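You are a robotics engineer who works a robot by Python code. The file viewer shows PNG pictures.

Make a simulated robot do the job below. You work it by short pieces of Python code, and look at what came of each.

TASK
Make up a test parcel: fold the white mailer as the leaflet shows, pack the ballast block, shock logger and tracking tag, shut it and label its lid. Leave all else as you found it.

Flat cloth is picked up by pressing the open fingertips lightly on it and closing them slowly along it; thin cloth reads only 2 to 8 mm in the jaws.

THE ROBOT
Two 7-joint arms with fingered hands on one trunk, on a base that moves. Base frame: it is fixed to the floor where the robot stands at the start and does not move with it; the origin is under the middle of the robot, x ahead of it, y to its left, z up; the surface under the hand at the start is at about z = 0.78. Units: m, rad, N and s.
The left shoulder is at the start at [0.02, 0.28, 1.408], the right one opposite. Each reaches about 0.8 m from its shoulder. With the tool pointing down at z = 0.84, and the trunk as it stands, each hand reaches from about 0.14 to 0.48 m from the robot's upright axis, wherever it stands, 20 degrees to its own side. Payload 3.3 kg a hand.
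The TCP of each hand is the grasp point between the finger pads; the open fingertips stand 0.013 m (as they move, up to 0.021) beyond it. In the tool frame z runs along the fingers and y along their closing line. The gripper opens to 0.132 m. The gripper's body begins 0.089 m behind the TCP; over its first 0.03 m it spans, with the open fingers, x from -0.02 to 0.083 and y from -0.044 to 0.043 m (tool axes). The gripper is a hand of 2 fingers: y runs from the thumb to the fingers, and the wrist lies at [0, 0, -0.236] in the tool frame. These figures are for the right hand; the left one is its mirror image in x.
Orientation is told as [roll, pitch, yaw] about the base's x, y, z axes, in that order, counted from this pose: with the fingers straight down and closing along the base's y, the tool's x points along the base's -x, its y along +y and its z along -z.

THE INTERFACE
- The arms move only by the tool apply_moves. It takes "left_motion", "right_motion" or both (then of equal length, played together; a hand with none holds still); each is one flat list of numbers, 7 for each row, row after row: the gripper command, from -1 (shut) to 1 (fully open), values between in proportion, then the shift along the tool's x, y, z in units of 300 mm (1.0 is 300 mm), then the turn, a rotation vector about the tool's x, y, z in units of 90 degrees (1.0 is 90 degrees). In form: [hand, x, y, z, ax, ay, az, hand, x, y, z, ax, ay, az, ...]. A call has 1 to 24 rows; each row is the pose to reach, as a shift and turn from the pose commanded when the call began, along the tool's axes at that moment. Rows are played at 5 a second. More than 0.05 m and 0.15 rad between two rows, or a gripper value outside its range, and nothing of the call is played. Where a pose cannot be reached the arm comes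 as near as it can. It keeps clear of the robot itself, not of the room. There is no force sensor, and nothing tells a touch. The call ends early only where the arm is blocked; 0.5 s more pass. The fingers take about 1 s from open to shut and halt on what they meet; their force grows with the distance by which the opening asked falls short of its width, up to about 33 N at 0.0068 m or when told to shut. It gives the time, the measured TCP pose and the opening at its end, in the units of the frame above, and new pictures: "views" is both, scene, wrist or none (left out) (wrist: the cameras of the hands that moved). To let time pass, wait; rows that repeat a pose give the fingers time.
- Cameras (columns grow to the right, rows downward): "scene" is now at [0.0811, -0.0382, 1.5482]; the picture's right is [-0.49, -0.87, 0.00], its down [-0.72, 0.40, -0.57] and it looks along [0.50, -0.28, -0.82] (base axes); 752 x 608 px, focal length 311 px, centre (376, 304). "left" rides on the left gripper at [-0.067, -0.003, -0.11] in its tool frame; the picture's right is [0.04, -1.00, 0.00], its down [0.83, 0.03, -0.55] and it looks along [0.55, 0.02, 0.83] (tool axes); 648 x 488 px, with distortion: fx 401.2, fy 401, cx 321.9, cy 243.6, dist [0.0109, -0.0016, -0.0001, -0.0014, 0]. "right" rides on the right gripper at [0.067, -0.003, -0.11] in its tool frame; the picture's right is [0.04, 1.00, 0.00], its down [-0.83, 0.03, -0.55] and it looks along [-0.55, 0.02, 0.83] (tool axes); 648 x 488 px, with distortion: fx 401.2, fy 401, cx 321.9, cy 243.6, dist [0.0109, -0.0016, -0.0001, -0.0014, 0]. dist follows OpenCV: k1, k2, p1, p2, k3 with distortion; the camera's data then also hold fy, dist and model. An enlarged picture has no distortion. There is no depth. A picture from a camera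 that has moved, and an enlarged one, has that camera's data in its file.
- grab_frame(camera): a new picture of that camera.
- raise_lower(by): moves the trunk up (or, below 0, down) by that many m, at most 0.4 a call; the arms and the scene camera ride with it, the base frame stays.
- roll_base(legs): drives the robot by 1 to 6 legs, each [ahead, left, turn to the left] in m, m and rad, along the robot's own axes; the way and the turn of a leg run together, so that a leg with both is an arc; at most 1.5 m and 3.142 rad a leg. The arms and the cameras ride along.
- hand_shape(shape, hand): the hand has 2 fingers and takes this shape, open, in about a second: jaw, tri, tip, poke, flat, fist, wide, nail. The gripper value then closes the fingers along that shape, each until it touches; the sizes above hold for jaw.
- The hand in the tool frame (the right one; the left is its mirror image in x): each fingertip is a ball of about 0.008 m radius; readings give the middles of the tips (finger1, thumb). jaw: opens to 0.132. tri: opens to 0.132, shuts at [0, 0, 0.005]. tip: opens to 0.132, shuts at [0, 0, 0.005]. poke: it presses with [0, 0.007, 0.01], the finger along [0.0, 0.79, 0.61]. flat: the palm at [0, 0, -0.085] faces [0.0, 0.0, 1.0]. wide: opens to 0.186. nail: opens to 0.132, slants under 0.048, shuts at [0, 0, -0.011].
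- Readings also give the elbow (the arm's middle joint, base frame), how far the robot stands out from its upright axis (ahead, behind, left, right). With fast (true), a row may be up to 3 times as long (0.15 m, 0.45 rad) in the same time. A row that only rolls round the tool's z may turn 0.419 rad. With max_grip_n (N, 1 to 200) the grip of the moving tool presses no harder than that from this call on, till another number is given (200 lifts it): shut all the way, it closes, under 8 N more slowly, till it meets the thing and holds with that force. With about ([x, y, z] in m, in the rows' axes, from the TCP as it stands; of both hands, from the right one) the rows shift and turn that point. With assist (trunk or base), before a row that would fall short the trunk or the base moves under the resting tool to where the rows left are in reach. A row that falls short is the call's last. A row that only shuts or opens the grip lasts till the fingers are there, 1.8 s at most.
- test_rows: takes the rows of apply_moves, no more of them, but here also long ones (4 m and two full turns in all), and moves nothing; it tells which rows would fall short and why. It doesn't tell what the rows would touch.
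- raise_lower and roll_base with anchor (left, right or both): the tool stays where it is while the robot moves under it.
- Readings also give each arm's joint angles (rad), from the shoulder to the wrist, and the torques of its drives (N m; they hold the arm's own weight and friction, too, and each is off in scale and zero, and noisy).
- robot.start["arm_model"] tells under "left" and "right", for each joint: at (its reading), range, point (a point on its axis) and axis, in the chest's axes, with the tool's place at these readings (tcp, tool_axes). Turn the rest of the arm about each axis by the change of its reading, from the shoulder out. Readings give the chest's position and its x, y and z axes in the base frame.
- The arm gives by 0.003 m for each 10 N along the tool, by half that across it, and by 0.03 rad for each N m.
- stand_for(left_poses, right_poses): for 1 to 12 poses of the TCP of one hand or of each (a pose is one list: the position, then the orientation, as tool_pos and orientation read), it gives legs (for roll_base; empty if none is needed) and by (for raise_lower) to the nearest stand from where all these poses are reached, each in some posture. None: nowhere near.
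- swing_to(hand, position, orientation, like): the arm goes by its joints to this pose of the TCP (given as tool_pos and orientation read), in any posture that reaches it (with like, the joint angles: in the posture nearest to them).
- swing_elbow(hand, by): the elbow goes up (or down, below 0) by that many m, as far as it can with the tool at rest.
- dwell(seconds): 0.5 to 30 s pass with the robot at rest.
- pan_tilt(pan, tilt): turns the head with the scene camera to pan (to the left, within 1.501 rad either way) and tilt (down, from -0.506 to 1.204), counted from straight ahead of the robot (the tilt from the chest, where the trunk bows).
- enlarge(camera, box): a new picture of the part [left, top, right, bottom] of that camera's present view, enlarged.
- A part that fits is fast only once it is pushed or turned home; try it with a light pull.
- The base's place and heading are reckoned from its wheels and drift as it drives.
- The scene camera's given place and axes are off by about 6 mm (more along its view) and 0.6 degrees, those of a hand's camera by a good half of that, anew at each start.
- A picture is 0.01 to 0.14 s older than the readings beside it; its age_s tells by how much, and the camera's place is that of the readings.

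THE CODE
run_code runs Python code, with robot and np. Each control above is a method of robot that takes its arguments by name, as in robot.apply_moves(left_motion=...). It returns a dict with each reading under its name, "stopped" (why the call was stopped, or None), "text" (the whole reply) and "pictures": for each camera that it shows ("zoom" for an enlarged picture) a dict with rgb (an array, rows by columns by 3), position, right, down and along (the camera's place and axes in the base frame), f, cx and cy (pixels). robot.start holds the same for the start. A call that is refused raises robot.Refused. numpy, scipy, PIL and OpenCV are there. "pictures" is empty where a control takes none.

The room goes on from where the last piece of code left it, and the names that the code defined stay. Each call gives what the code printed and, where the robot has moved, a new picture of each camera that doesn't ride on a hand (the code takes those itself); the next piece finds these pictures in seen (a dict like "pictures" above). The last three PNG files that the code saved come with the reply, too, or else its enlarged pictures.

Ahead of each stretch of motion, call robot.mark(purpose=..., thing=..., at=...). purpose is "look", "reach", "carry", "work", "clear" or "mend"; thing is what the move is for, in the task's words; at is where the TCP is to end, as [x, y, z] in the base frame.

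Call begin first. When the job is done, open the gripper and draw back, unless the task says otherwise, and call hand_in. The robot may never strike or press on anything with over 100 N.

Request:
begin()

```text
The code runs in /workdir/runs/start0.
time: 0.0
left_tool_pos: [0.3459, 0.0192, 1.0134]
left_orientation: [-0.001, 0.002, 0.0]
left_width: 0.132
left_shape: jaw
left_fingertips: [[0.0002, 0.0746, 0.0048], [-0.0001, -0.0759, 0.0049]]
left_joint angles: [1.372, -0.136, -1.653, 1.272, -1.459, -0.176, -1.735]
left_joint torques: [13.02, -2.34, 4.63, 0.87, 0.09, 0.01, 0.02]
left_elbow: [0.2976, 0.2114, 1.3486]
right_tool_pos: [0.3251, -0.2484, 0.9668]
right_orientation: [0.002, 0.002, 0.0]
right_width: 0.132
right_shape: jaw
right_fingertips: [[-0.0001, 0.0737, 0.0048], [0.0002, -0.0743, 0.0046]]
right_joint angles: [0.059, -0.049, -0.044, 1.936, -0.112, -1.997, -1.422]
right_joint torques: [4.98, -0.91, -0.46, 6.93, -0.02, -0.01, -0.07]
right_elbow: [0.0668, -0.2636, 1.1186]
trunk travel left (down, up): [-0.689, 0.071]
robot x, y, heading: [0.0031, 0.0001, 0.0]
stands out: [0.437, 0.28, 0.338, 0.336]
chest position: [0.0041, -0.0008, 1.4073]
chest axes: [[1.0, 0.0, -0.004], [0.0, 1.0, 0.0009], [0.004, -0.0009, 1.0]]
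head pan, tilt: [-0.51, 0.958]
at 0 s; pictures: scene
```

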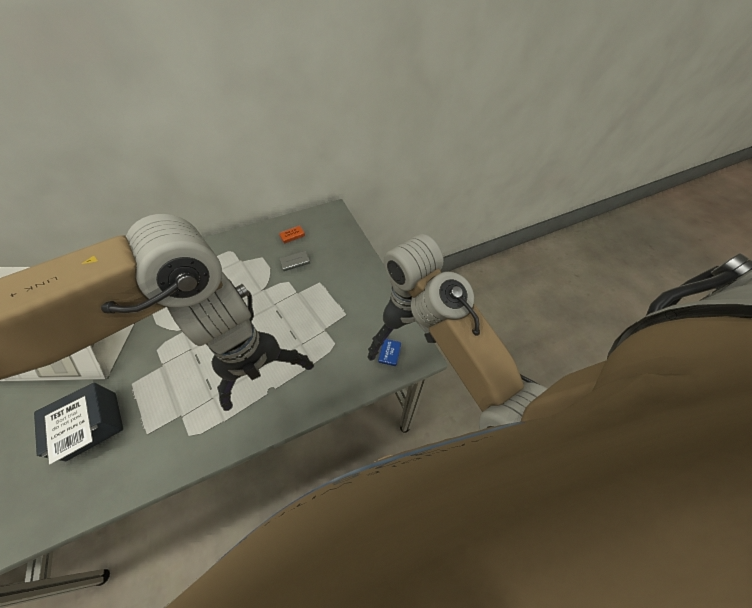

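```python
import json
from PIL import Image
s=robot.start
for k,v in s.items():
    if k not in('pictures','text'): print(k, v)
print(s['pictures'].keys())
for k,v in s['pictures']['scene'].items():
    if k!='rgb': print(k,v)
def save(p,name): Image.fromarray(np.asarray(p['rgb']).astype(np.uint8)).save(name)
r=robot.grab_frame(camera='left'); save(r['pictures']['left'],'l.png')
r=robot.grab_frame(camera='right'); save(r['pictures']['right'],'r.png')
r=robot.enlarge(camera='scene',box=[0,180,440,500]); save(r['pictures']['zoom'],'z.png')
print([m for m in dir(robot) if not m.startswith('_')])
```

```text
stopped None
time 0.0
left_tool_pos [0.3459, 0.0192, 1.0134]
left_orientation [-0.001, 0.002, 0.0]
left_width 0.132
left_shape jaw
left_fingertips [[0.0002, 0.0746, 0.0048], [-0.0001, -0.0759, 0.0049]]
left_joint angles [1.372, -0.136, -1.653, 1.272, -1.459, -0.176, -1.735]
left_joint torques [13.02, -2.34, 4.63, 0.87, 0.09, 0.01, 0.02]
left_elbow [0.2976, 0.2114, 1.3486]
right_tool_pos [0.3251, -0.2484, 0.9668]
right_orientation [0.002, 0.002, 0.0]
right_width 0.132
right_shape jaw
right_fingertips [[-0.0001, 0.0737, 0.0048], [0.0002, -0.0743, 0.0046]]
right_joint angles [0.059, -0.049, -0.044, 1.936, -0.112, -1.997, -1.422]
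right_joint torques [4.98, -0.91, -0.46, 6.93, -0.02, -0.01, -0.07]
right_elbow [0.0668, -0.2636, 1.1186]
trunk travel left (down, up) [-0.689, 0.071]
robot x, y, heading [0.0031, 0.0001, 0.0]
stands out [0.437, 0.28, 0.338, 0.336]
chest position [0.0041, -0.0008, 1.4073]
chest axes [[1.0, 0.0, -0.004], [0.0, 1.0, 0.0009], [0.004, -0.0009, 1.0]]
head pan, tilt [-0.51, 0.958]
arm_model {'left': {'at': [1.37113, -0.13631, -1.65283, 1.27269, -1.45927, -0.17593, -1.73416], 'range': [[-1.15192, 2.96706], [-0.40143, 2.56563], [-2.56563, 2.56563], [0.03491, 2.51327], [-1.46608, 1.46608], [-2.00713, 2.00713], [-3.00197, 3.00197]], 'point': [[0.0156, 0.2154, 0.0008], [0.0156, 0.2814, 0.0007], [0.1004, 0.2696, -0.0162], [0.2943, 0.2139, -0.0571], [0.3502, 0.0236, -0.0832], [0.3384, 0.0215, -0.153], [0.3387, 0.0214, -0.2079]], 'axis': [[0.0, -1.0, 0.0009], [0.1953, 0.0008, 0.9807], [-0.9716, 0.136, 0.1934], [-0.1838, 0.0803, -0.9797], [-0.9725, -0.16, 0.1693], [-0.1627, 0.9867, -0.0021], [-0.0061, 0.0011, 1.0]], 'slides': [False, False, False, False, False, False, False], 'tcp': [0.3398, 0.0212, -0.3893], 'tool_axes': [[-1.0, 0.0, -0.0061], [0.0, 1.0, -0.0011], [0.0061, -0.0011, -1.0]]}, 'right': {'at': [0.05952, -0.04835, -0.04433, 1.93557, -0.11083, -1.99666, -1.42279], 'range': [[-1.15192, 2.96706], [-0.40143, 2.56563], [-2.56563, 2.56563], [0.03491, 2.51327], [-1.46608, 1.46608], [-2.00713, 2.00713], [-3.00197, 3.00197]], 'point': [[0.0156, -0.2129, 0.0011], [0.0156, -0.279, 0.0012], [0.021, -0.2749, -0.0859], [0.062, -0.2639, -0.2873], [0.2537, -0.2574, -0.2306], [0.3173, -0.2478, -0.201], [0.3176, -0.2479, -0.256]], 'axis': [[0.0, -1.0, 0.0009], [-0.998, -0.0001, -0.0626], [0.0626, 0.0475, -0.9969], [0.0473, -0.9979, -0.0446], [0.4142, 0.0602, -0.9082], [0.1475, -0.9891, 0.0017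], [0.0062, -0.0008, -1.0]], 'slides': [False, False, False, False, False, False, False], 'tcp': [0.3188, -0.248, -0.4373], 'tool_axes': [[-1.0, 0.0, -0.0062], [0.0, 1.0, -0.0008], [0.0062, -0.0008, -1.0]]}}
dict_keys(['scene', 'right', 'left'])
position [ 0.0811 -0.0382  1.5482]
right [-4.877e-01 -8.730e-01  8.000e-04]
down [-0.7164  0.3997 -0.5719]
along [ 0.4989 -0.2795 -0.8204]
f 310.8
cx 376.0
cy 304.0
age_s 0.1
['Refused', 'start']
at 0 s; pictures: l.png, r.png, z.png
```

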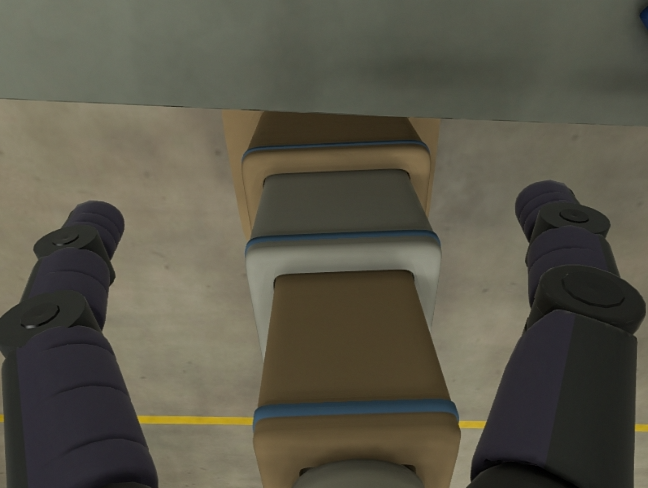

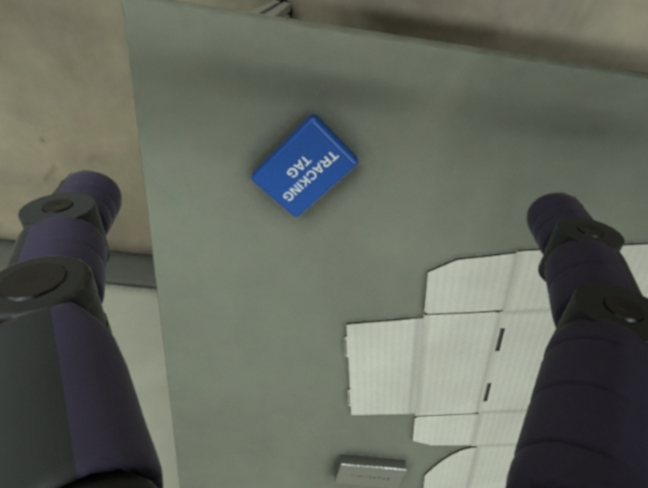

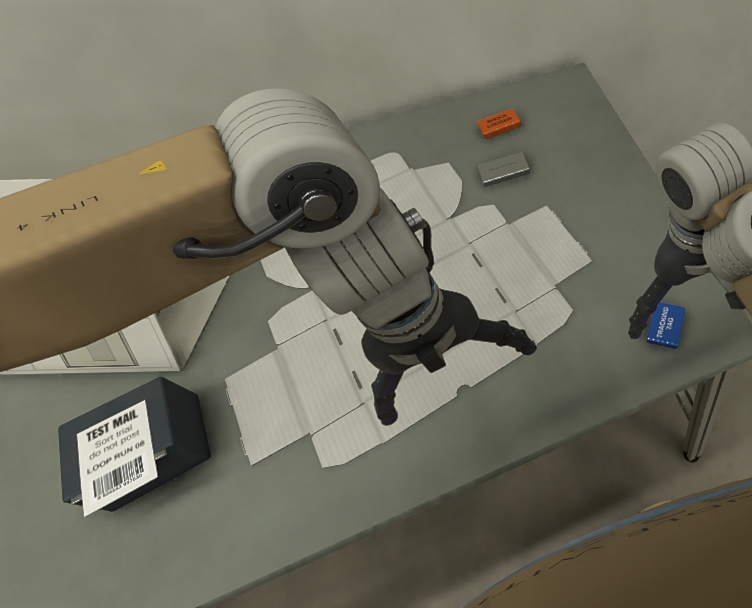

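```python
robot.mark(purpose="look", thing="leaflet", at=[0.3459,0.0192,1.0134])
r=robot.pan_tilt(pan=0.25,tilt=0.95)
p=r['pictures']['scene']
print({k:v for k,v in p.items() if k!='rgb'})
```

```text
{'position': array([0.089 , 0.0175, 1.549 ]), 'right': array([ 0.2464, -0.9692, -0.0016]), 'down': array([-0.7896, -0.1998, -0.5802]), 'along': array([ 0.562 ,  0.1442, -0.8145]), 'f': 310.8, 'cx': 376.0, 'cy': 304.0, 'age_s': 0.078}
at 2 s; pictures: scene
```

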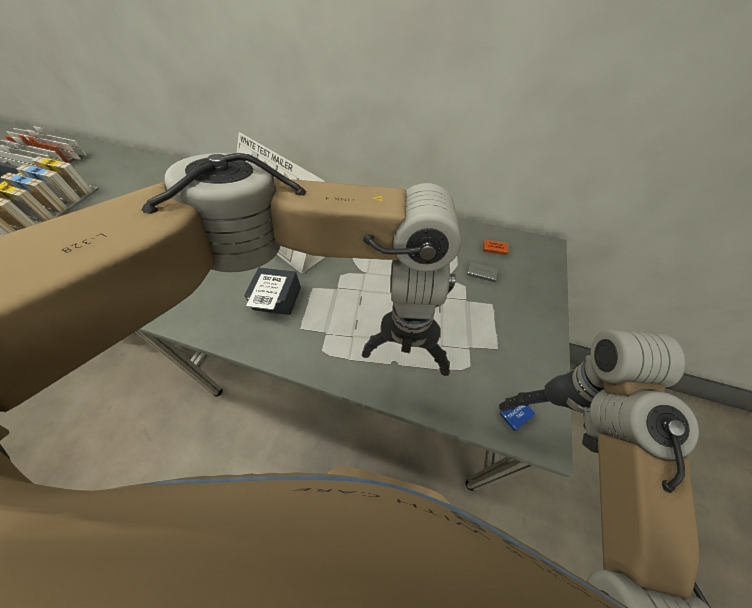

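```python
robot.mark(purpose="look", thing="leaflet and white mailer", at=[0.30,0.27,0.98])
r=robot.swing_to(hand='left',position=[0.30,0.27,0.98],orientation=[0,0,0],like=[0.06,0.0,-0.04,1.94,-0.11,-1.95,1.7])
print(r['text'])
```

```text
time: 4.0
left_tool_pos: [0.301, 0.2693, 0.979]
left_orientation: [0.001, -0.005, -0.001]
left_width: 0.132
left_shape: jaw
left_fingertips: [[0.0002, 0.0746, 0.0048], [-0.0001, -0.0759, 0.0049]]
left_joint angles: [1.429, 0.705, -1.936, 2.012, -1.197, -0.295, -1.869]
left_joint torques: [11.48, -0.96, 4.15, 1.31, -0.02, 0.06, 0.03]
left_elbow: [0.2555, 0.4479, 1.3626]
right_tool_pos: [0.3242, -0.2486, 0.9669]
right_orientation: [0.0, 0.002, 0.0]
right_width: 0.132
right_shape: jaw
right_fingertips: [[-0.0001, 0.0737, 0.0048], [0.0002, -0.0743, 0.0046]]
right_joint angles: [0.063, -0.049, -0.044, 1.936, -0.11, -2.002, -1.424]
right_joint torques: [5.22, -0.76, -0.55, 6.74, -0.03, -0.03, -0.07]
right_elbow: [0.0689, -0.2658, 1.1205]
trunk travel left (down, up): [-0.689, 0.071]
robot x, y, heading: [0.0031, 0.0001, 0.0]
stands out: [0.391, 0.28, 0.518, 0.334]
chest position: [0.005, 0.0008, 1.4067]
chest axes: [[1.0, 0.0001, -0.0038], [-0.0001, 1.0, -0.0006], [0.0038, 0.0006, 1.0]]
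head pan, tilt: [0.25, 0.949]
at 4 s; pictures: scene
```

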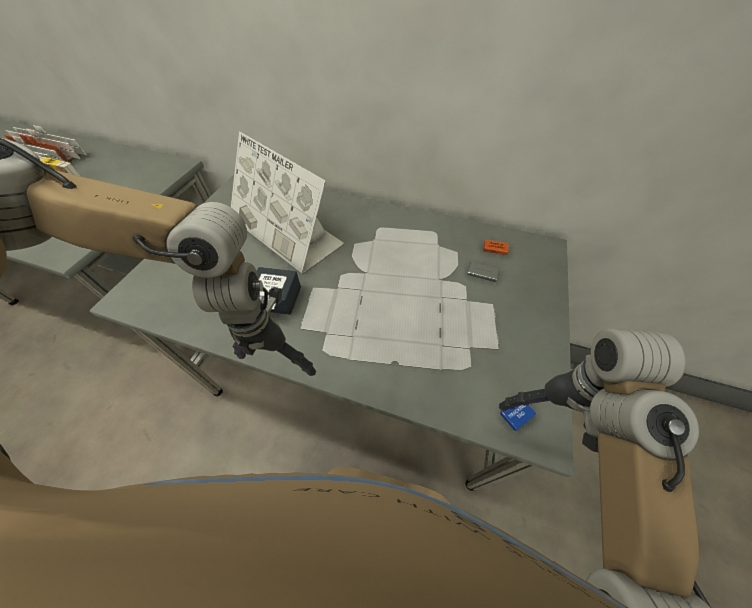

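```python
r=robot.enlarge(camera='scene',box=[200,125,370,280]); zl=r['pictures']['zoom']; save(zl,'z1.png')
print({k:v for k,v in zl.items() if k!='rgb'}, zl['rgb'].shape)
r=robot.enlarge(camera='scene',box=[290,215,520,385]); zb=r['pictures']['zoom']; save(zb,'z2.png')
print({k:v for k,v in zb.items() if k!='rgb'}, zb['rgb'].shape)
```

```text
{'position': array([0.0886, 0.0198, 1.5478]), 'right': array([ 2.466e-01, -9.691e-01, -1.000e-04]), 'down': array([-0.7894, -0.2008, -0.5801]), 'along': array([ 0.5622,  0.1432, -0.8145]), 'f': 1219.2, 'cx': 733.0, 'cy': 702.1, 'age_s': 0.069} (608, 752, 3)
{'position': array([0.0886, 0.0198, 1.5478]), 'right': array([ 2.466e-01, -9.691e-01, -1.000e-04]), 'down': array([-0.7894, -0.2008, -0.5801]), 'along': array([ 0.5622,  0.1432, -0.8145]), 'f': 1016.2, 'cx': 281.2, 'cy': 317.1, 'age_s': 0.069} (608, 752, 3)
at 4 s; pictures: z1.png, z2.png
```

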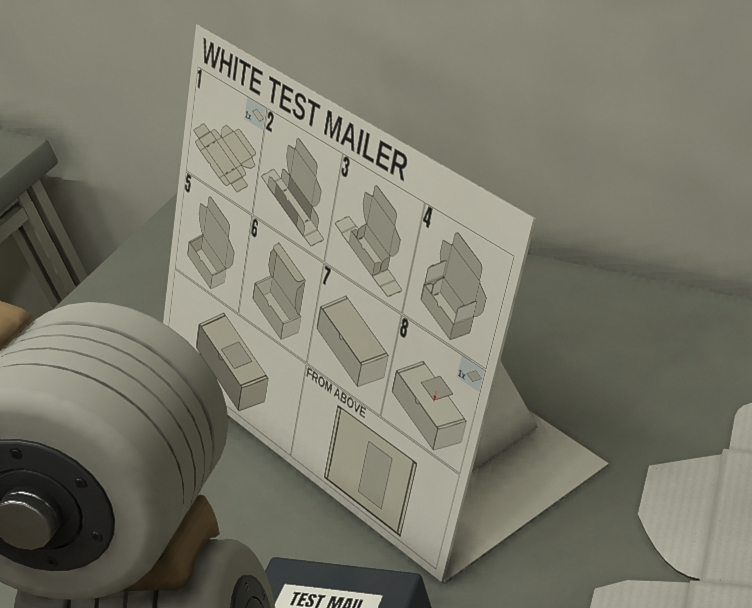

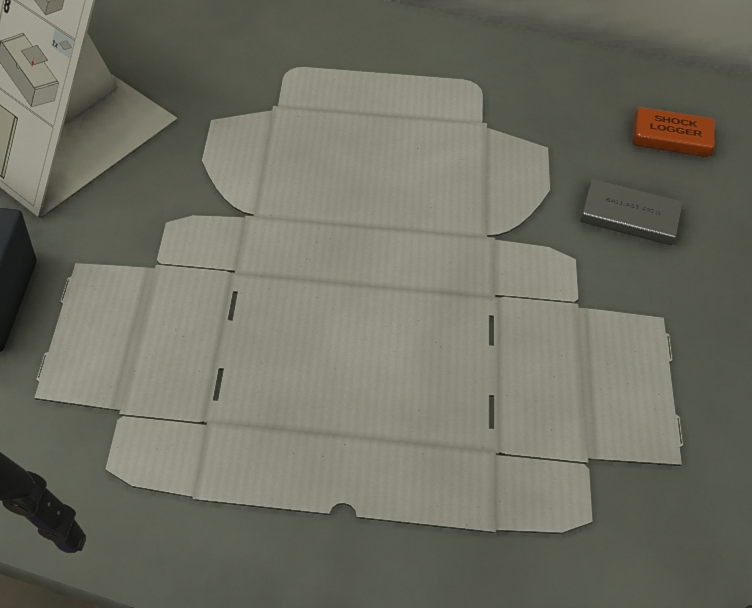

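```python
import cv2
def ray(p,u,v):
    d=np.array(p['along'])+(u-p['cx'])/p['f']*np.array(p['right'])+(v-p['cy'])/p['f']*np.array(p['down'])
    return d/np.linalg.norm(d)
def onz(p,u,v,z):
    d=ray(p,u,v); o=np.array(p['position']); return o+d*(z-o[2])/d[2]
def proj(p,P):
    P=np.asarray(P,float); q=P-np.array(p['position'])
    z=q@np.array(p['along'])
    return np.stack([p['cx']+p['f']*(q@np.array(p['right']))/z, p['cy']+p['f']*(q@np.array(p['down']))/z],-1)
def zoom(box,cam='scene'):
    return robot.enlarge(camera=cam,box=[int(b) for b in box])['pictures']['zoom']
za=zoom([222,135,332,224]); zc=zoom([222,190,332,279])
print(za['f'],za['cx'],za['cy'])
# corners of leaflet in zl
C=np.array([[196,24],[535,217],[444,582],[157,362]],float)
def conv(p,q,uv):
    return (uv-[p['cx'],p['cy']])/p['f']*q['f']+[q['cx'],q['cy']]
W,Hh=1500,1500
dst=np.float32([[0,0],[W,0],[W,Hh],[0,Hh]])
outs=[]
for z in (za,zc):
    Hm=cv2.getPerspectiveTransform(np.float32(conv(zl,z,C)),dst)
    outs.append(cv2.warpPerspective(z['rgb'],Hm,(W,Hh),flags=cv2.INTER_CUBIC))
Image.fromarray(outs[0][:1000]).save('a.png'); Image.fromarray(outs[1][550:]).save('b.png')
```

```text
2123.3 1052.3 1154.5
at 4 s; pictures: a.png, b.png
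```

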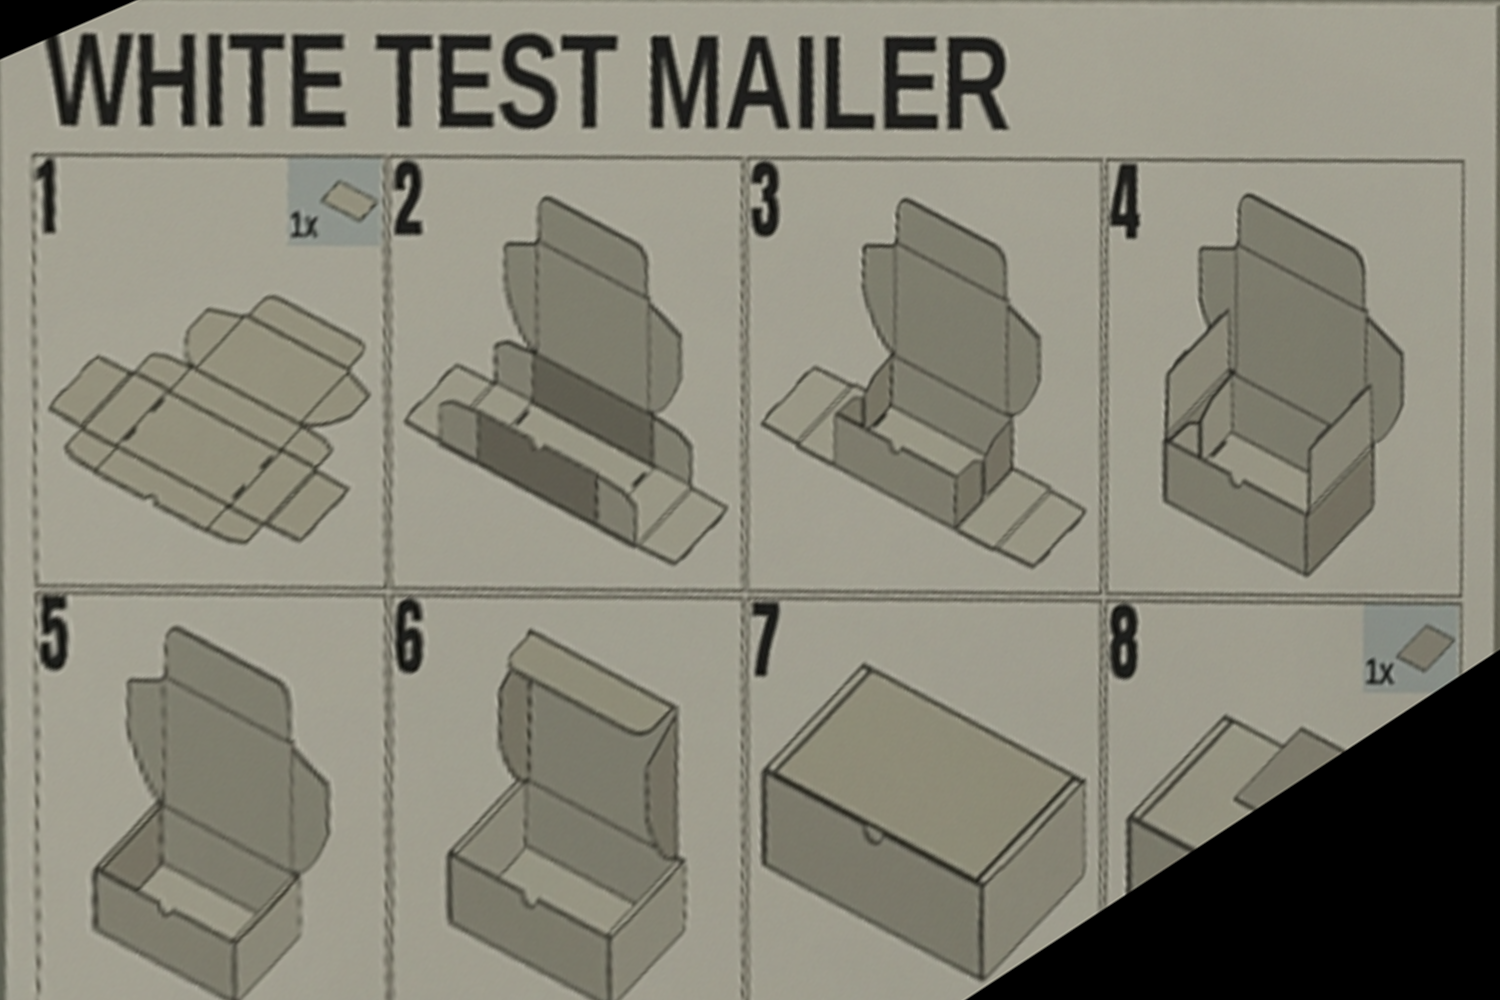

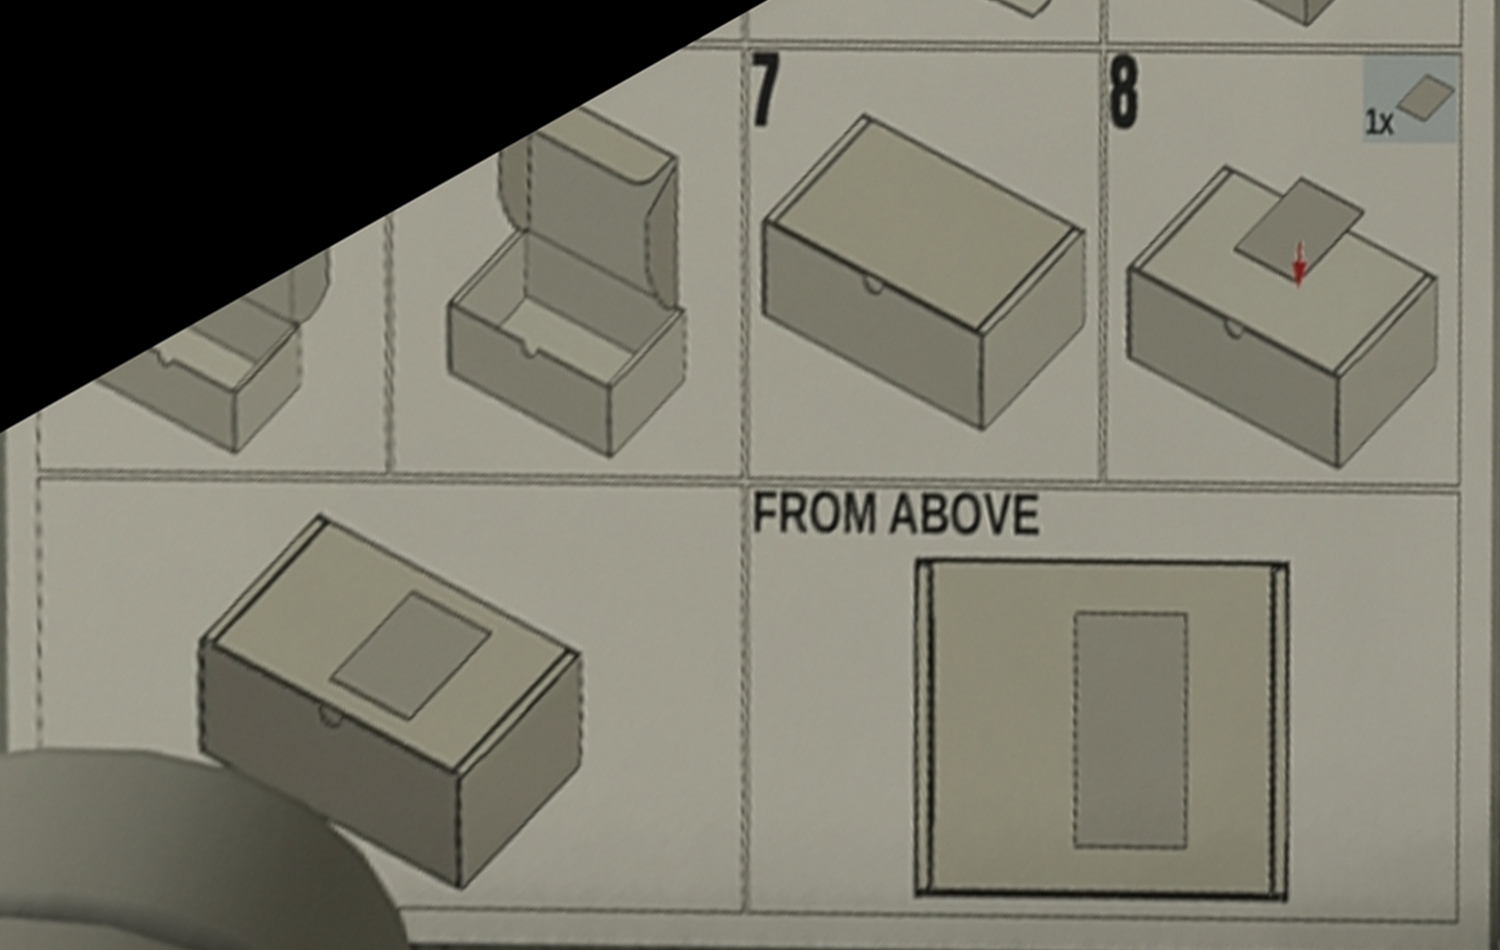

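```python
from PIL import ImageDraw
def ortho(p,x0,x1,y0,y1,z,res=0.0005,grid=0.05,dist=None):
    xs=np.arange(x1,x0,-res); ys=np.arange(y1,y0,-res)
    X,Y=np.meshgrid(xs,ys,indexing='ij')
    P=np.stack([X,Y,np.full_like(X,z)],-1)
    uv=proj(p,P).astype(np.float32)
    im=cv2.remap(np.ascontiguousarray(p['rgb']),uv[...,0],uv[...,1],cv2.INTER_CUBIC)
    im=Image.fromarray(im); d=ImageDraw.Draw(im)
    if grid:
        for x in np.arange(np.ceil(x0/grid)*grid,x1,grid):
            r_=(x1-x)/res; d.line([(0,r_),(12,r_)],fill=(255,255,0)); d.text((14,r_-5),'%.2f'%x,fill=(255,255,0))
        for y in np.arange(np.ceil(y0/grid)*grid,y1,grid):
            c=(y1-y)/res; d.line([(c,0),(c,12)],fill=(255,255,0)); d.text((c-10,14),'%.2f'%y,fill=(255,255,0))
    return im
im=ortho(zb,0.40,0.95,-0.25,0.40,0.783)
a=np.asarray(im).astype(float); a=np.clip((a-70)*2.2,0,255).astype(np.uint8)
Image.fromarray(a).save('o.png')
rp=robot.grab_frame(camera='right')['pictures']['right']
print({k:v for k,v in rp.items() if k!='rgb'})
zr=zoom([0,0,648,488],'right'); save(zr,'zr.png'); print({k:v for k,v in zr.items() if k!='rgb'})
```

```text
{'position': array([ 0.2573, -0.2512,  1.0762]), 'right': array([-4.060e-02,  9.992e-01, -1.000e-04]), 'down': array([0.8334, 0.0338, 0.5517]), 'along': array([ 0.5512,  0.0223, -0.834 ]), 'f': 401.2, 'cx': 321.9, 'cy': 243.6, 'fy': 401.0, 'dist': array([ 0.0109, -0.0016, -0.0001, -0.0014,  0.    ]), 'model': 'radial', 'age_s': 0.092}
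{'position': array([ 0.2573, -0.2512,  1.0762]), 'right': array([-4.060e-02,  9.992e-01, -1.000e-04]), 'down': array([0.8334, 0.0338, 0.5517]), 'along': array([ 0.5512,  0.0223, -0.834 ]), 'f': 402.2, 'cx': 320.8, 'cy': 243.2, 'age_s': 0.092}
at 4 s; pictures: o.png, zr.png
```

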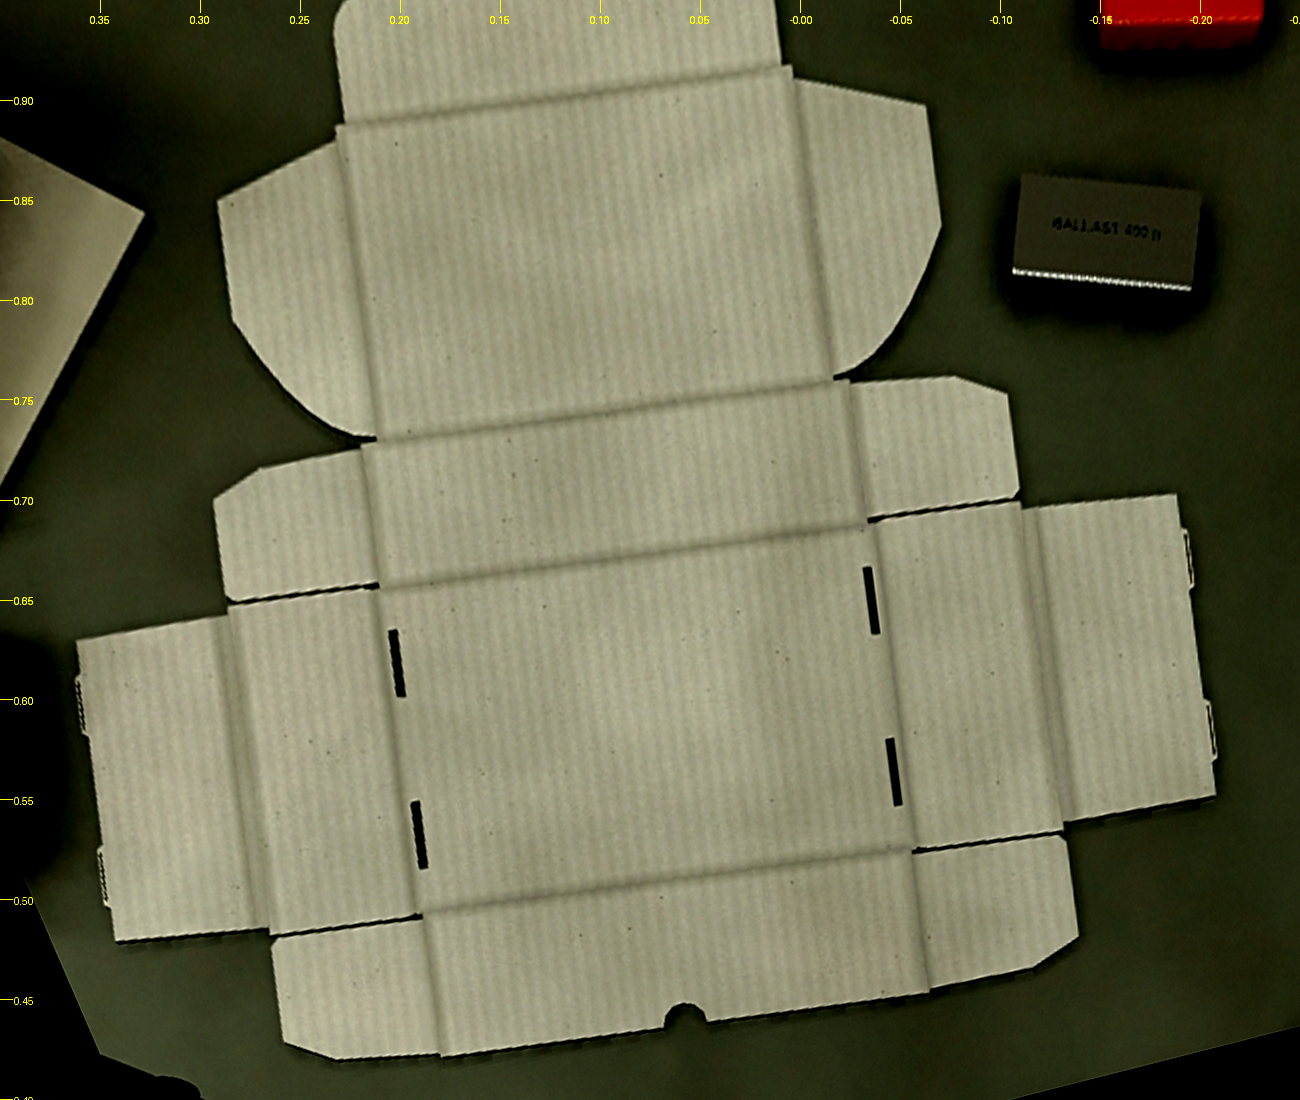

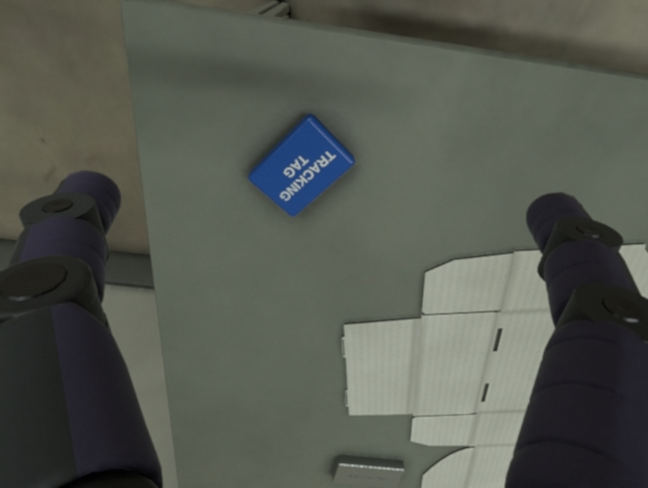

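```python
def tri(obs):
    A=np.zeros((3,3));b=np.zeros(3)
    for p,u,v in obs:
        d=ray(p,u,v);M=np.eye(3)-np.outer(d,d);A+=M;b+=M@np.array(p['position'])
    X=np.linalg.solve(A,b)
    res=[np.linalg.norm(np.cross(ray(p,u,v),X-np.array(p['position']))) for p,u,v in obs]
    return X,res
for a,b in [((343,324),(682,465)),((348,415),(665,318)),((498,339),(491.5,411.5)),((486,392),(491.5,330))]:
    print(tri([(zr,*a),(zb,*b)]))
z1=zoom([455,225,525,295]); save(z1,'z1.png')
z2=zoom([235,255,315,325]); save(z2,'z2.png')
z3=zoom([300,200,560,488],'right'); save(z3,'z3.png')
```

```text
(array([ 0.56346869, -0.21443204,  0.76574708]), [np.float64(0.001188134535283338), np.float64(0.001188134535283311)])
(array([ 0.7163615 , -0.19581725,  0.76977436]), [np.float64(0.0032219060395933747), np.float64(0.003221906039593534)])
(array([ 0.57107921, -0.04845896,  0.77360748]), [np.float64(0.0010787740059105858), np.float64(0.0010787740059104922)])
(array([ 0.65826604, -0.03766796,  0.77448295]), [np.float64(0.0019818291118769244), np.float64(0.0019818291118768954)])
at 4 s; pictures: z1.png, z2.png, z3.png
```

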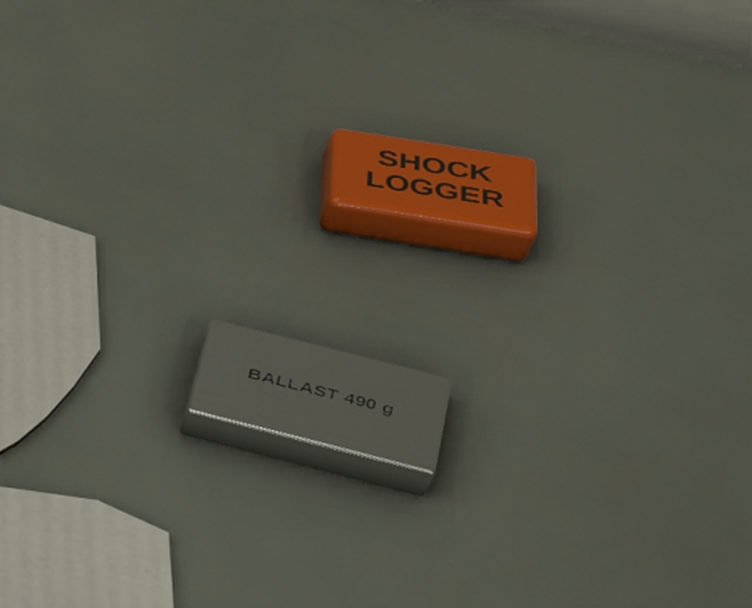

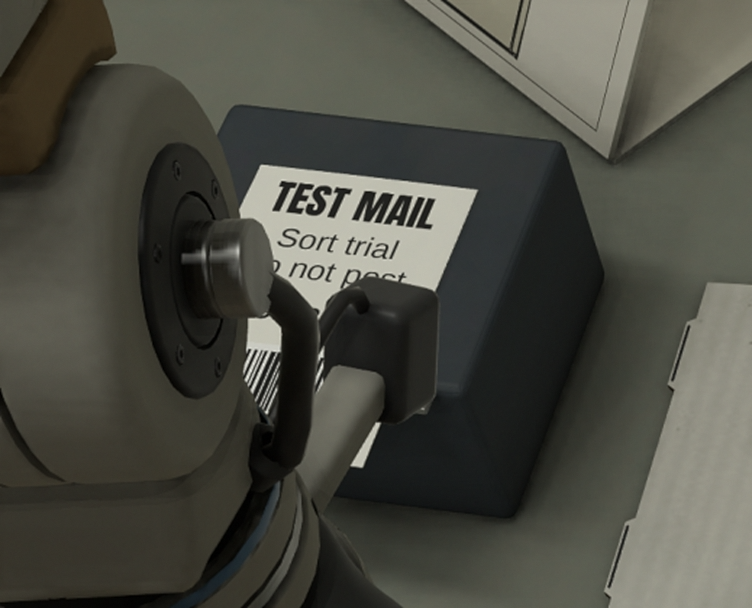

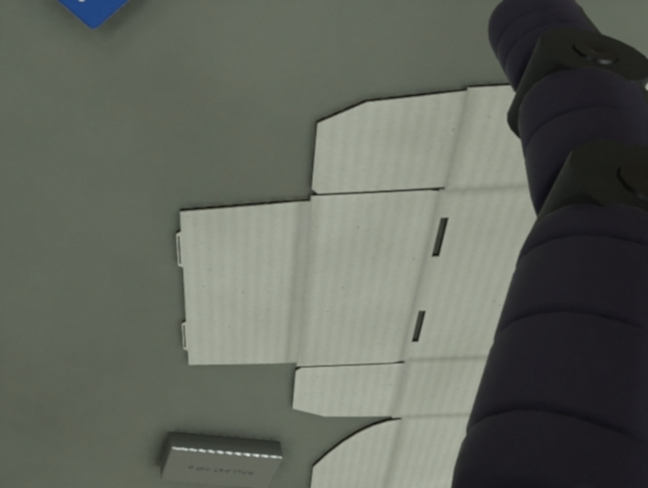

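```python
def enh(p,name,lo=None,hi=None):
    a=np.asarray(p['rgb']).astype(float)
    lo=np.percentile(a,0.5) if lo is None else lo; hi=np.percentile(a,99.7) if hi is None else hi
    Image.fromarray(np.clip((a-lo)/(hi-lo)*255,0,255).astype(np.uint8)).save(name)
z1=zoom([420,310,510,383]); enh(z1,'z1.png')
z2=zoom([295,295,385,368]); enh(z2,'z2.png')
z3=zoom([330,245,450,335],'right'); enh(z3,'z3.png')
```

```text
at 4 s; pictures: z1.png, z2.png, z3.png
```

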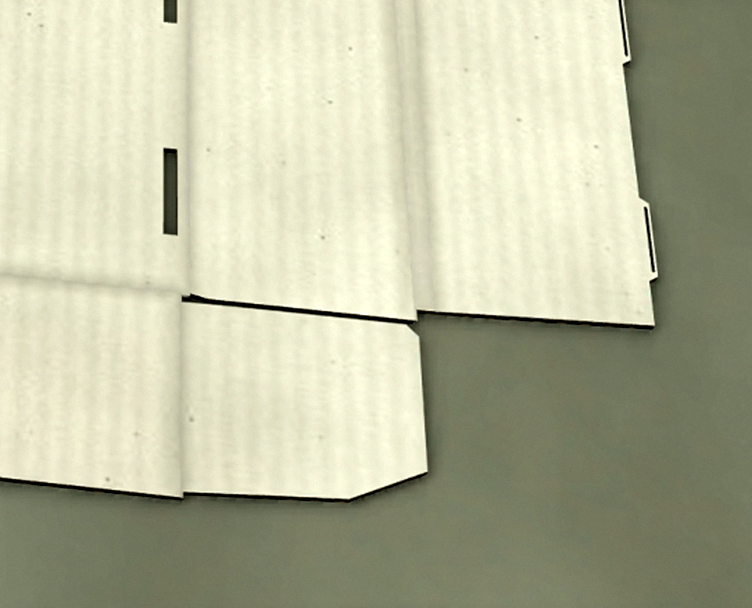

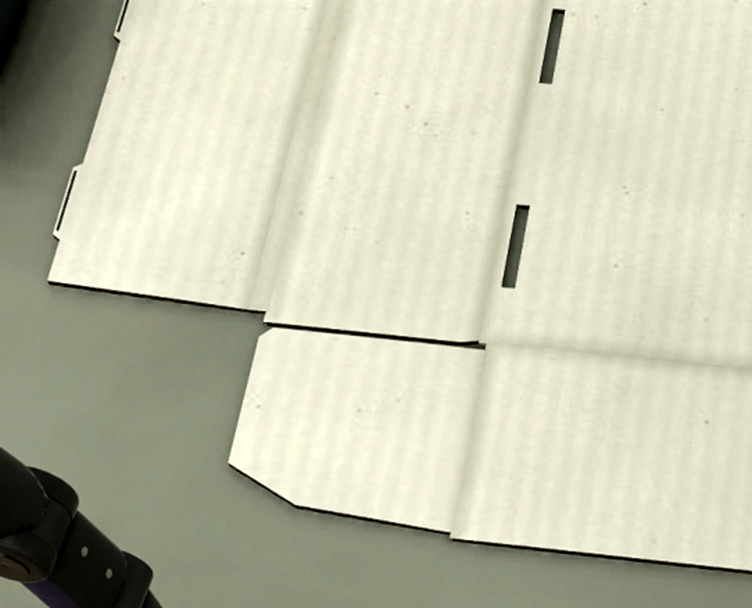

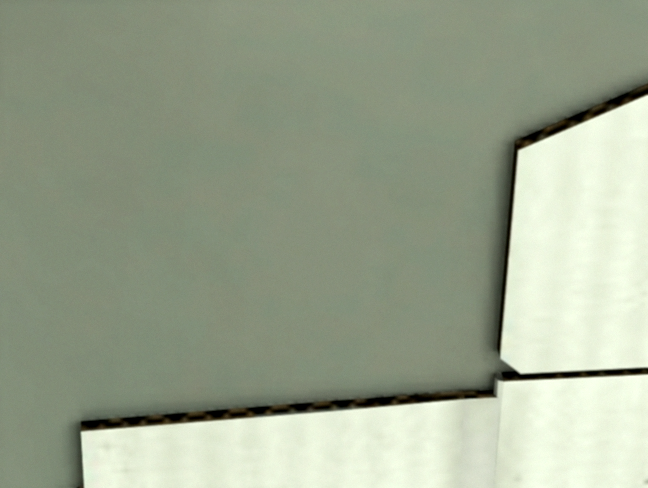

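```python
from scipy.spatial.transform import Rotation as Rot, Slerp
from scipy.optimize import least_squares
np.set_printoptions(precision=4,suppress=True,linewidth=160)
R0=np.diag([-1.,1,-1])
def ori2R(o): return Rot.from_euler('xyz',o).as_matrix()@R0
def R2ori(R): return Rot.from_matrix(R@R0.T).as_euler('xyz')
AM=robot.start['arm_model']
def rv(a,t):
    a=np.asarray(a,float); a=a/np.linalg.norm(a); K=np.array([[0,-a[2],a[1]],[a[2],0,-a[0]],[-a[1],a[0],0]])
    return np.eye(3)+np.sin(t)*K+(1-np.cos(t))*K@K
def fk(h,q):
    m=AM[h]; R=np.eye(3); t=np.zeros(3); pts=[];axs=[]
    for i in range(7):
        p=np.array(m['point'][i]); Ri=rv(m['axis'][i],q[i]-m['at'][i])
        pts.append(R@p+t); axs.append(R@np.array(m['axis'][i]))
        t=R@(p-Ri@p)+t; R=R@Ri
    return R@np.array(m['tcp'])+t, R@np.array(m['tool_axes']).T, np.array(pts), np.array(axs)
st=robot.grab_frame(camera='left'); print(st.keys())
lp=st['pictures']['left']; save(lp,'l.png'); print({k:v for k,v in lp.items() if k!='rgb'})
print(r.keys())
p,R,pts,axs=fk('left',[1.429, 0.705, -1.936, 2.012, -1.197, -0.295, -1.869])
Rc=np.array([[1.0, 0.0001, -0.0038], [-0.0001, 1.0, -0.0006], [0.0038, 0.0006, 1.0]]).T
print(Rc@p+[0.005,0.0008,1.4067],R2ori(Rc@R))
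for h in('left','right'):
    p,R,pts,axs=fk(h,np.zeros(7)); print(h,p,R,pts,axs,sep='\n')
save(robot.start['pictures']['left'],'l0.png')
```

```text
dict_keys(['stopped', 'text', 'taken', 'pictures'])
{'position': array([0.3659, 0.2666, 1.0905]), 'right': array([-0.0412, -0.9991, -0.0034]), 'down': array([-0.8344,  0.0326,  0.5502]), 'along': array([-0.5496,  0.0256, -0.835 ]), 'f': 401.2, 'cx': 321.9, 'cy': 243.6, 'fy': 401.0, 'dist': array([ 0.0109, -0.0016, -0.0001, -0.0014,  0.    ]), 'model': 'radial', 'age_s': 0.09}
dict_keys(['stopped', 'text', '3.27 times; it has an f, cx and cy of its own', 'pictures'])
[0.2978 0.2708 0.9814] [ 0.0015 -0.0049  0.0003]
left
[ 0.018   0.2808 -0.7956]
[[ 0.0001  1.      0.0031]
 [ 1.     -0.0001 -0.001 ]
 [-0.001   0.0031 -1.    ]]
[[ 0.0156  0.2154  0.0008]
 [ 0.0156  0.2814  0.0007]
 [ 0.0158  0.2814 -0.0865]
 [ 0.0448  0.2813 -0.2903]
 [ 0.017   0.2811 -0.4885]
 [ 0.0172  0.281  -0.5593]
 [ 0.0175  0.281  -0.6142]]
[[ 0.     -1.      0.0009]
 [ 1.     -0.0001  0.0031]
 [-0.0031  0.0008  0.9999]
 [ 0.     -1.      0.0009]
 [ 1.     -0.      0.0031]
 [-0.     -1.      0.001 ]
 [-0.0031  0.001   1.    ]]
right
[ 0.0181 -0.2798 -0.7951]
[[-0.      1.      0.0033]
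 [ 1.      0.     -0.0009]
 [-0.0009  0.0033 -1.    ]]
[[ 0.0156 -0.2129  0.0011]
 [ 0.0156 -0.279   0.0012]
 [ 0.0158 -0.2791 -0.0862]
 [ 0.0448 -0.2792 -0.2899]
 [ 0.0171 -0.2794 -0.488 ]
 [ 0.0173 -0.2794 -0.5588]
 [ 0.0175 -0.2795 -0.6138]]
[[ 0.     -1.      0.0009]
 [-1.     -0.     -0.0031]
 [ 0.0032 -0.0008 -1.    ]
 [ 0.     -1.      0.0008]
 [-1.     -0.0001 -0.0033]
 [ 0.0001 -1.      0.0009]
 [ 0.0033 -0.0009 -1.    ]]
at 4 s; pictures: l.png, l0.png
```

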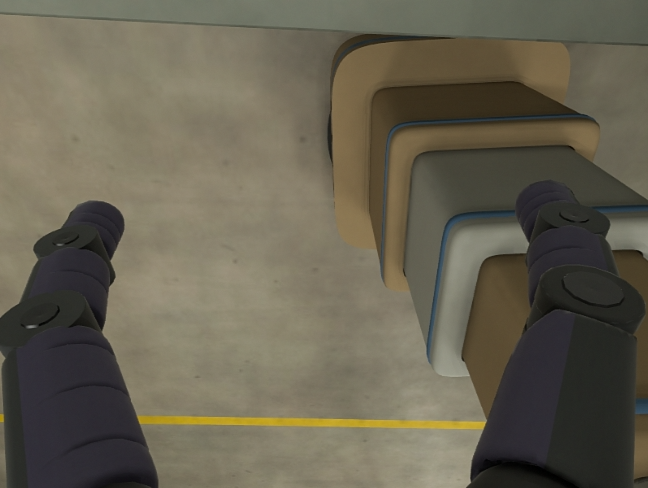

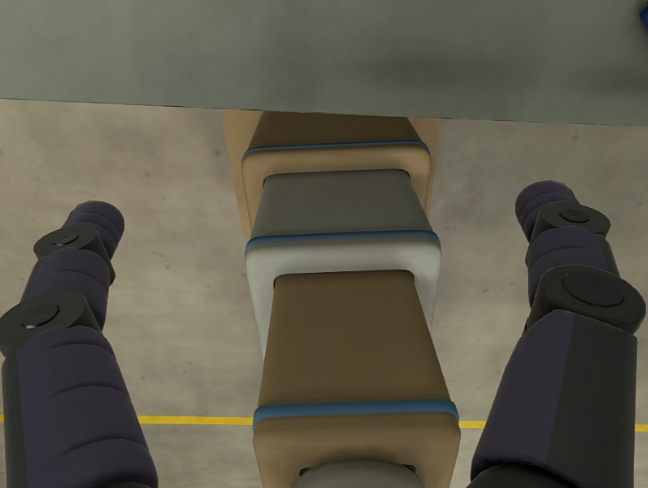

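```python
l0=robot.start['pictures']['left']
print(tri([(l0,247,242),(lp,452,218)]))
print(tri([(l0,245,153),(lp,392,127)]))
print(tri([(l0,267,176),(lp,418,155)]))
print(tri([(l0,276,277),(lp,486,258)]))
for uv in[(0,98),(640,126)]: print(onz(l0,*uv,0.778))
for uv in[(0,16),(640,44)]: print(onz(lp,*uv,0.778))
print(onz(lp,450,38,0.25), onz(lp,335,90,0.25))
print(robot.stand_for(left_poses=[[0.6,0.12,0.79,0,0,0]],right_poses=[[0.6,0.0,0.79,0,0,0]])['text'])
print(robot.stand_for(left_poses=[[0.6,0.12,0.79,0,0,0]],right_poses=[[0.76,-0.05,0.79,0,0,0],[0.44,0.0,0.79,0,-0.5,0]])['text'])
print(robot.stand_for(right_poses=[[0.96,-0.19,0.79,0,0,0]])['text'])
```

```text
(array([0.1271, 0.1262, 0.6841]), [np.float64(0.0008817123734842119), np.float64(0.0008817123734842094)])
(array([0.1593, 0.163 , 0.4419]), [np.float64(0.0017565424613443736), np.float64(0.0017565424613444377)])
(array([0.1243, 0.124 , 0.472 ]), [np.float64(0.0007446462892949562), np.float64(0.0007446462892949175)])
(array([0.0887, 0.0893, 0.7119]), [np.float64(0.0005699938349882497), np.float64(0.0005699938349883169)])
[0.339  0.2881 0.778 ]
[ 0.2927 -0.2559  0.778 ]
[0.3541 0.4874 0.778 ]
[0.3189 0.0465 0.778 ]
[0.2643 0.0335 0.25  ] [0.1798 0.2509 0.25  ]
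legs: [[0.225, 0.0, 0.0]]
by: -0.4
legs: None
by: None
legs: [[0.225, 0.15, 0.0], [0.0, 0.0, 1.047]]
by: -0.4
at 4 s; pictures: scene
```

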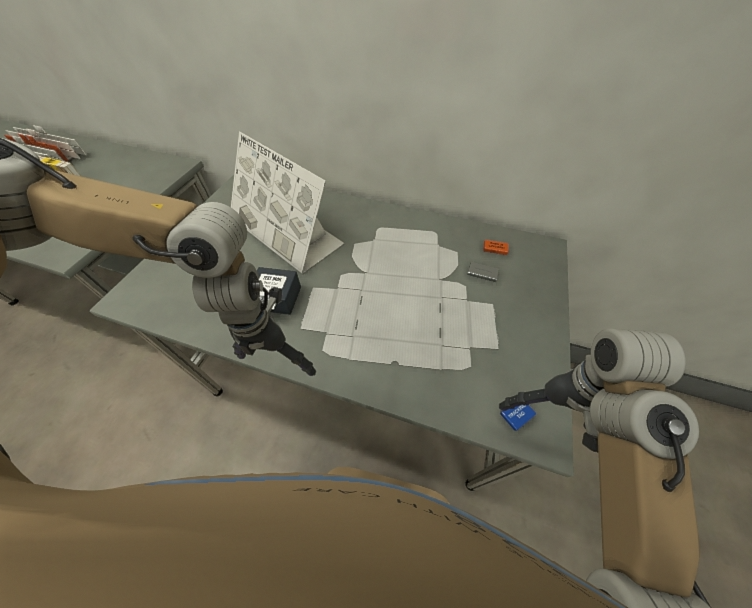

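```python
zf1=zoom([262,325,332,385]); enh(zf1,'z1.png',0,130)
zf2=zoom([490,370,570,435]); enh(zf2,'z2.png',0,130)
zf3=zoom([500,170,648,310],'right'); enh(zf3,'z3.png',0,130)
```

```text
at 4 s; pictures: z1.png, z2.png, z3.png
```

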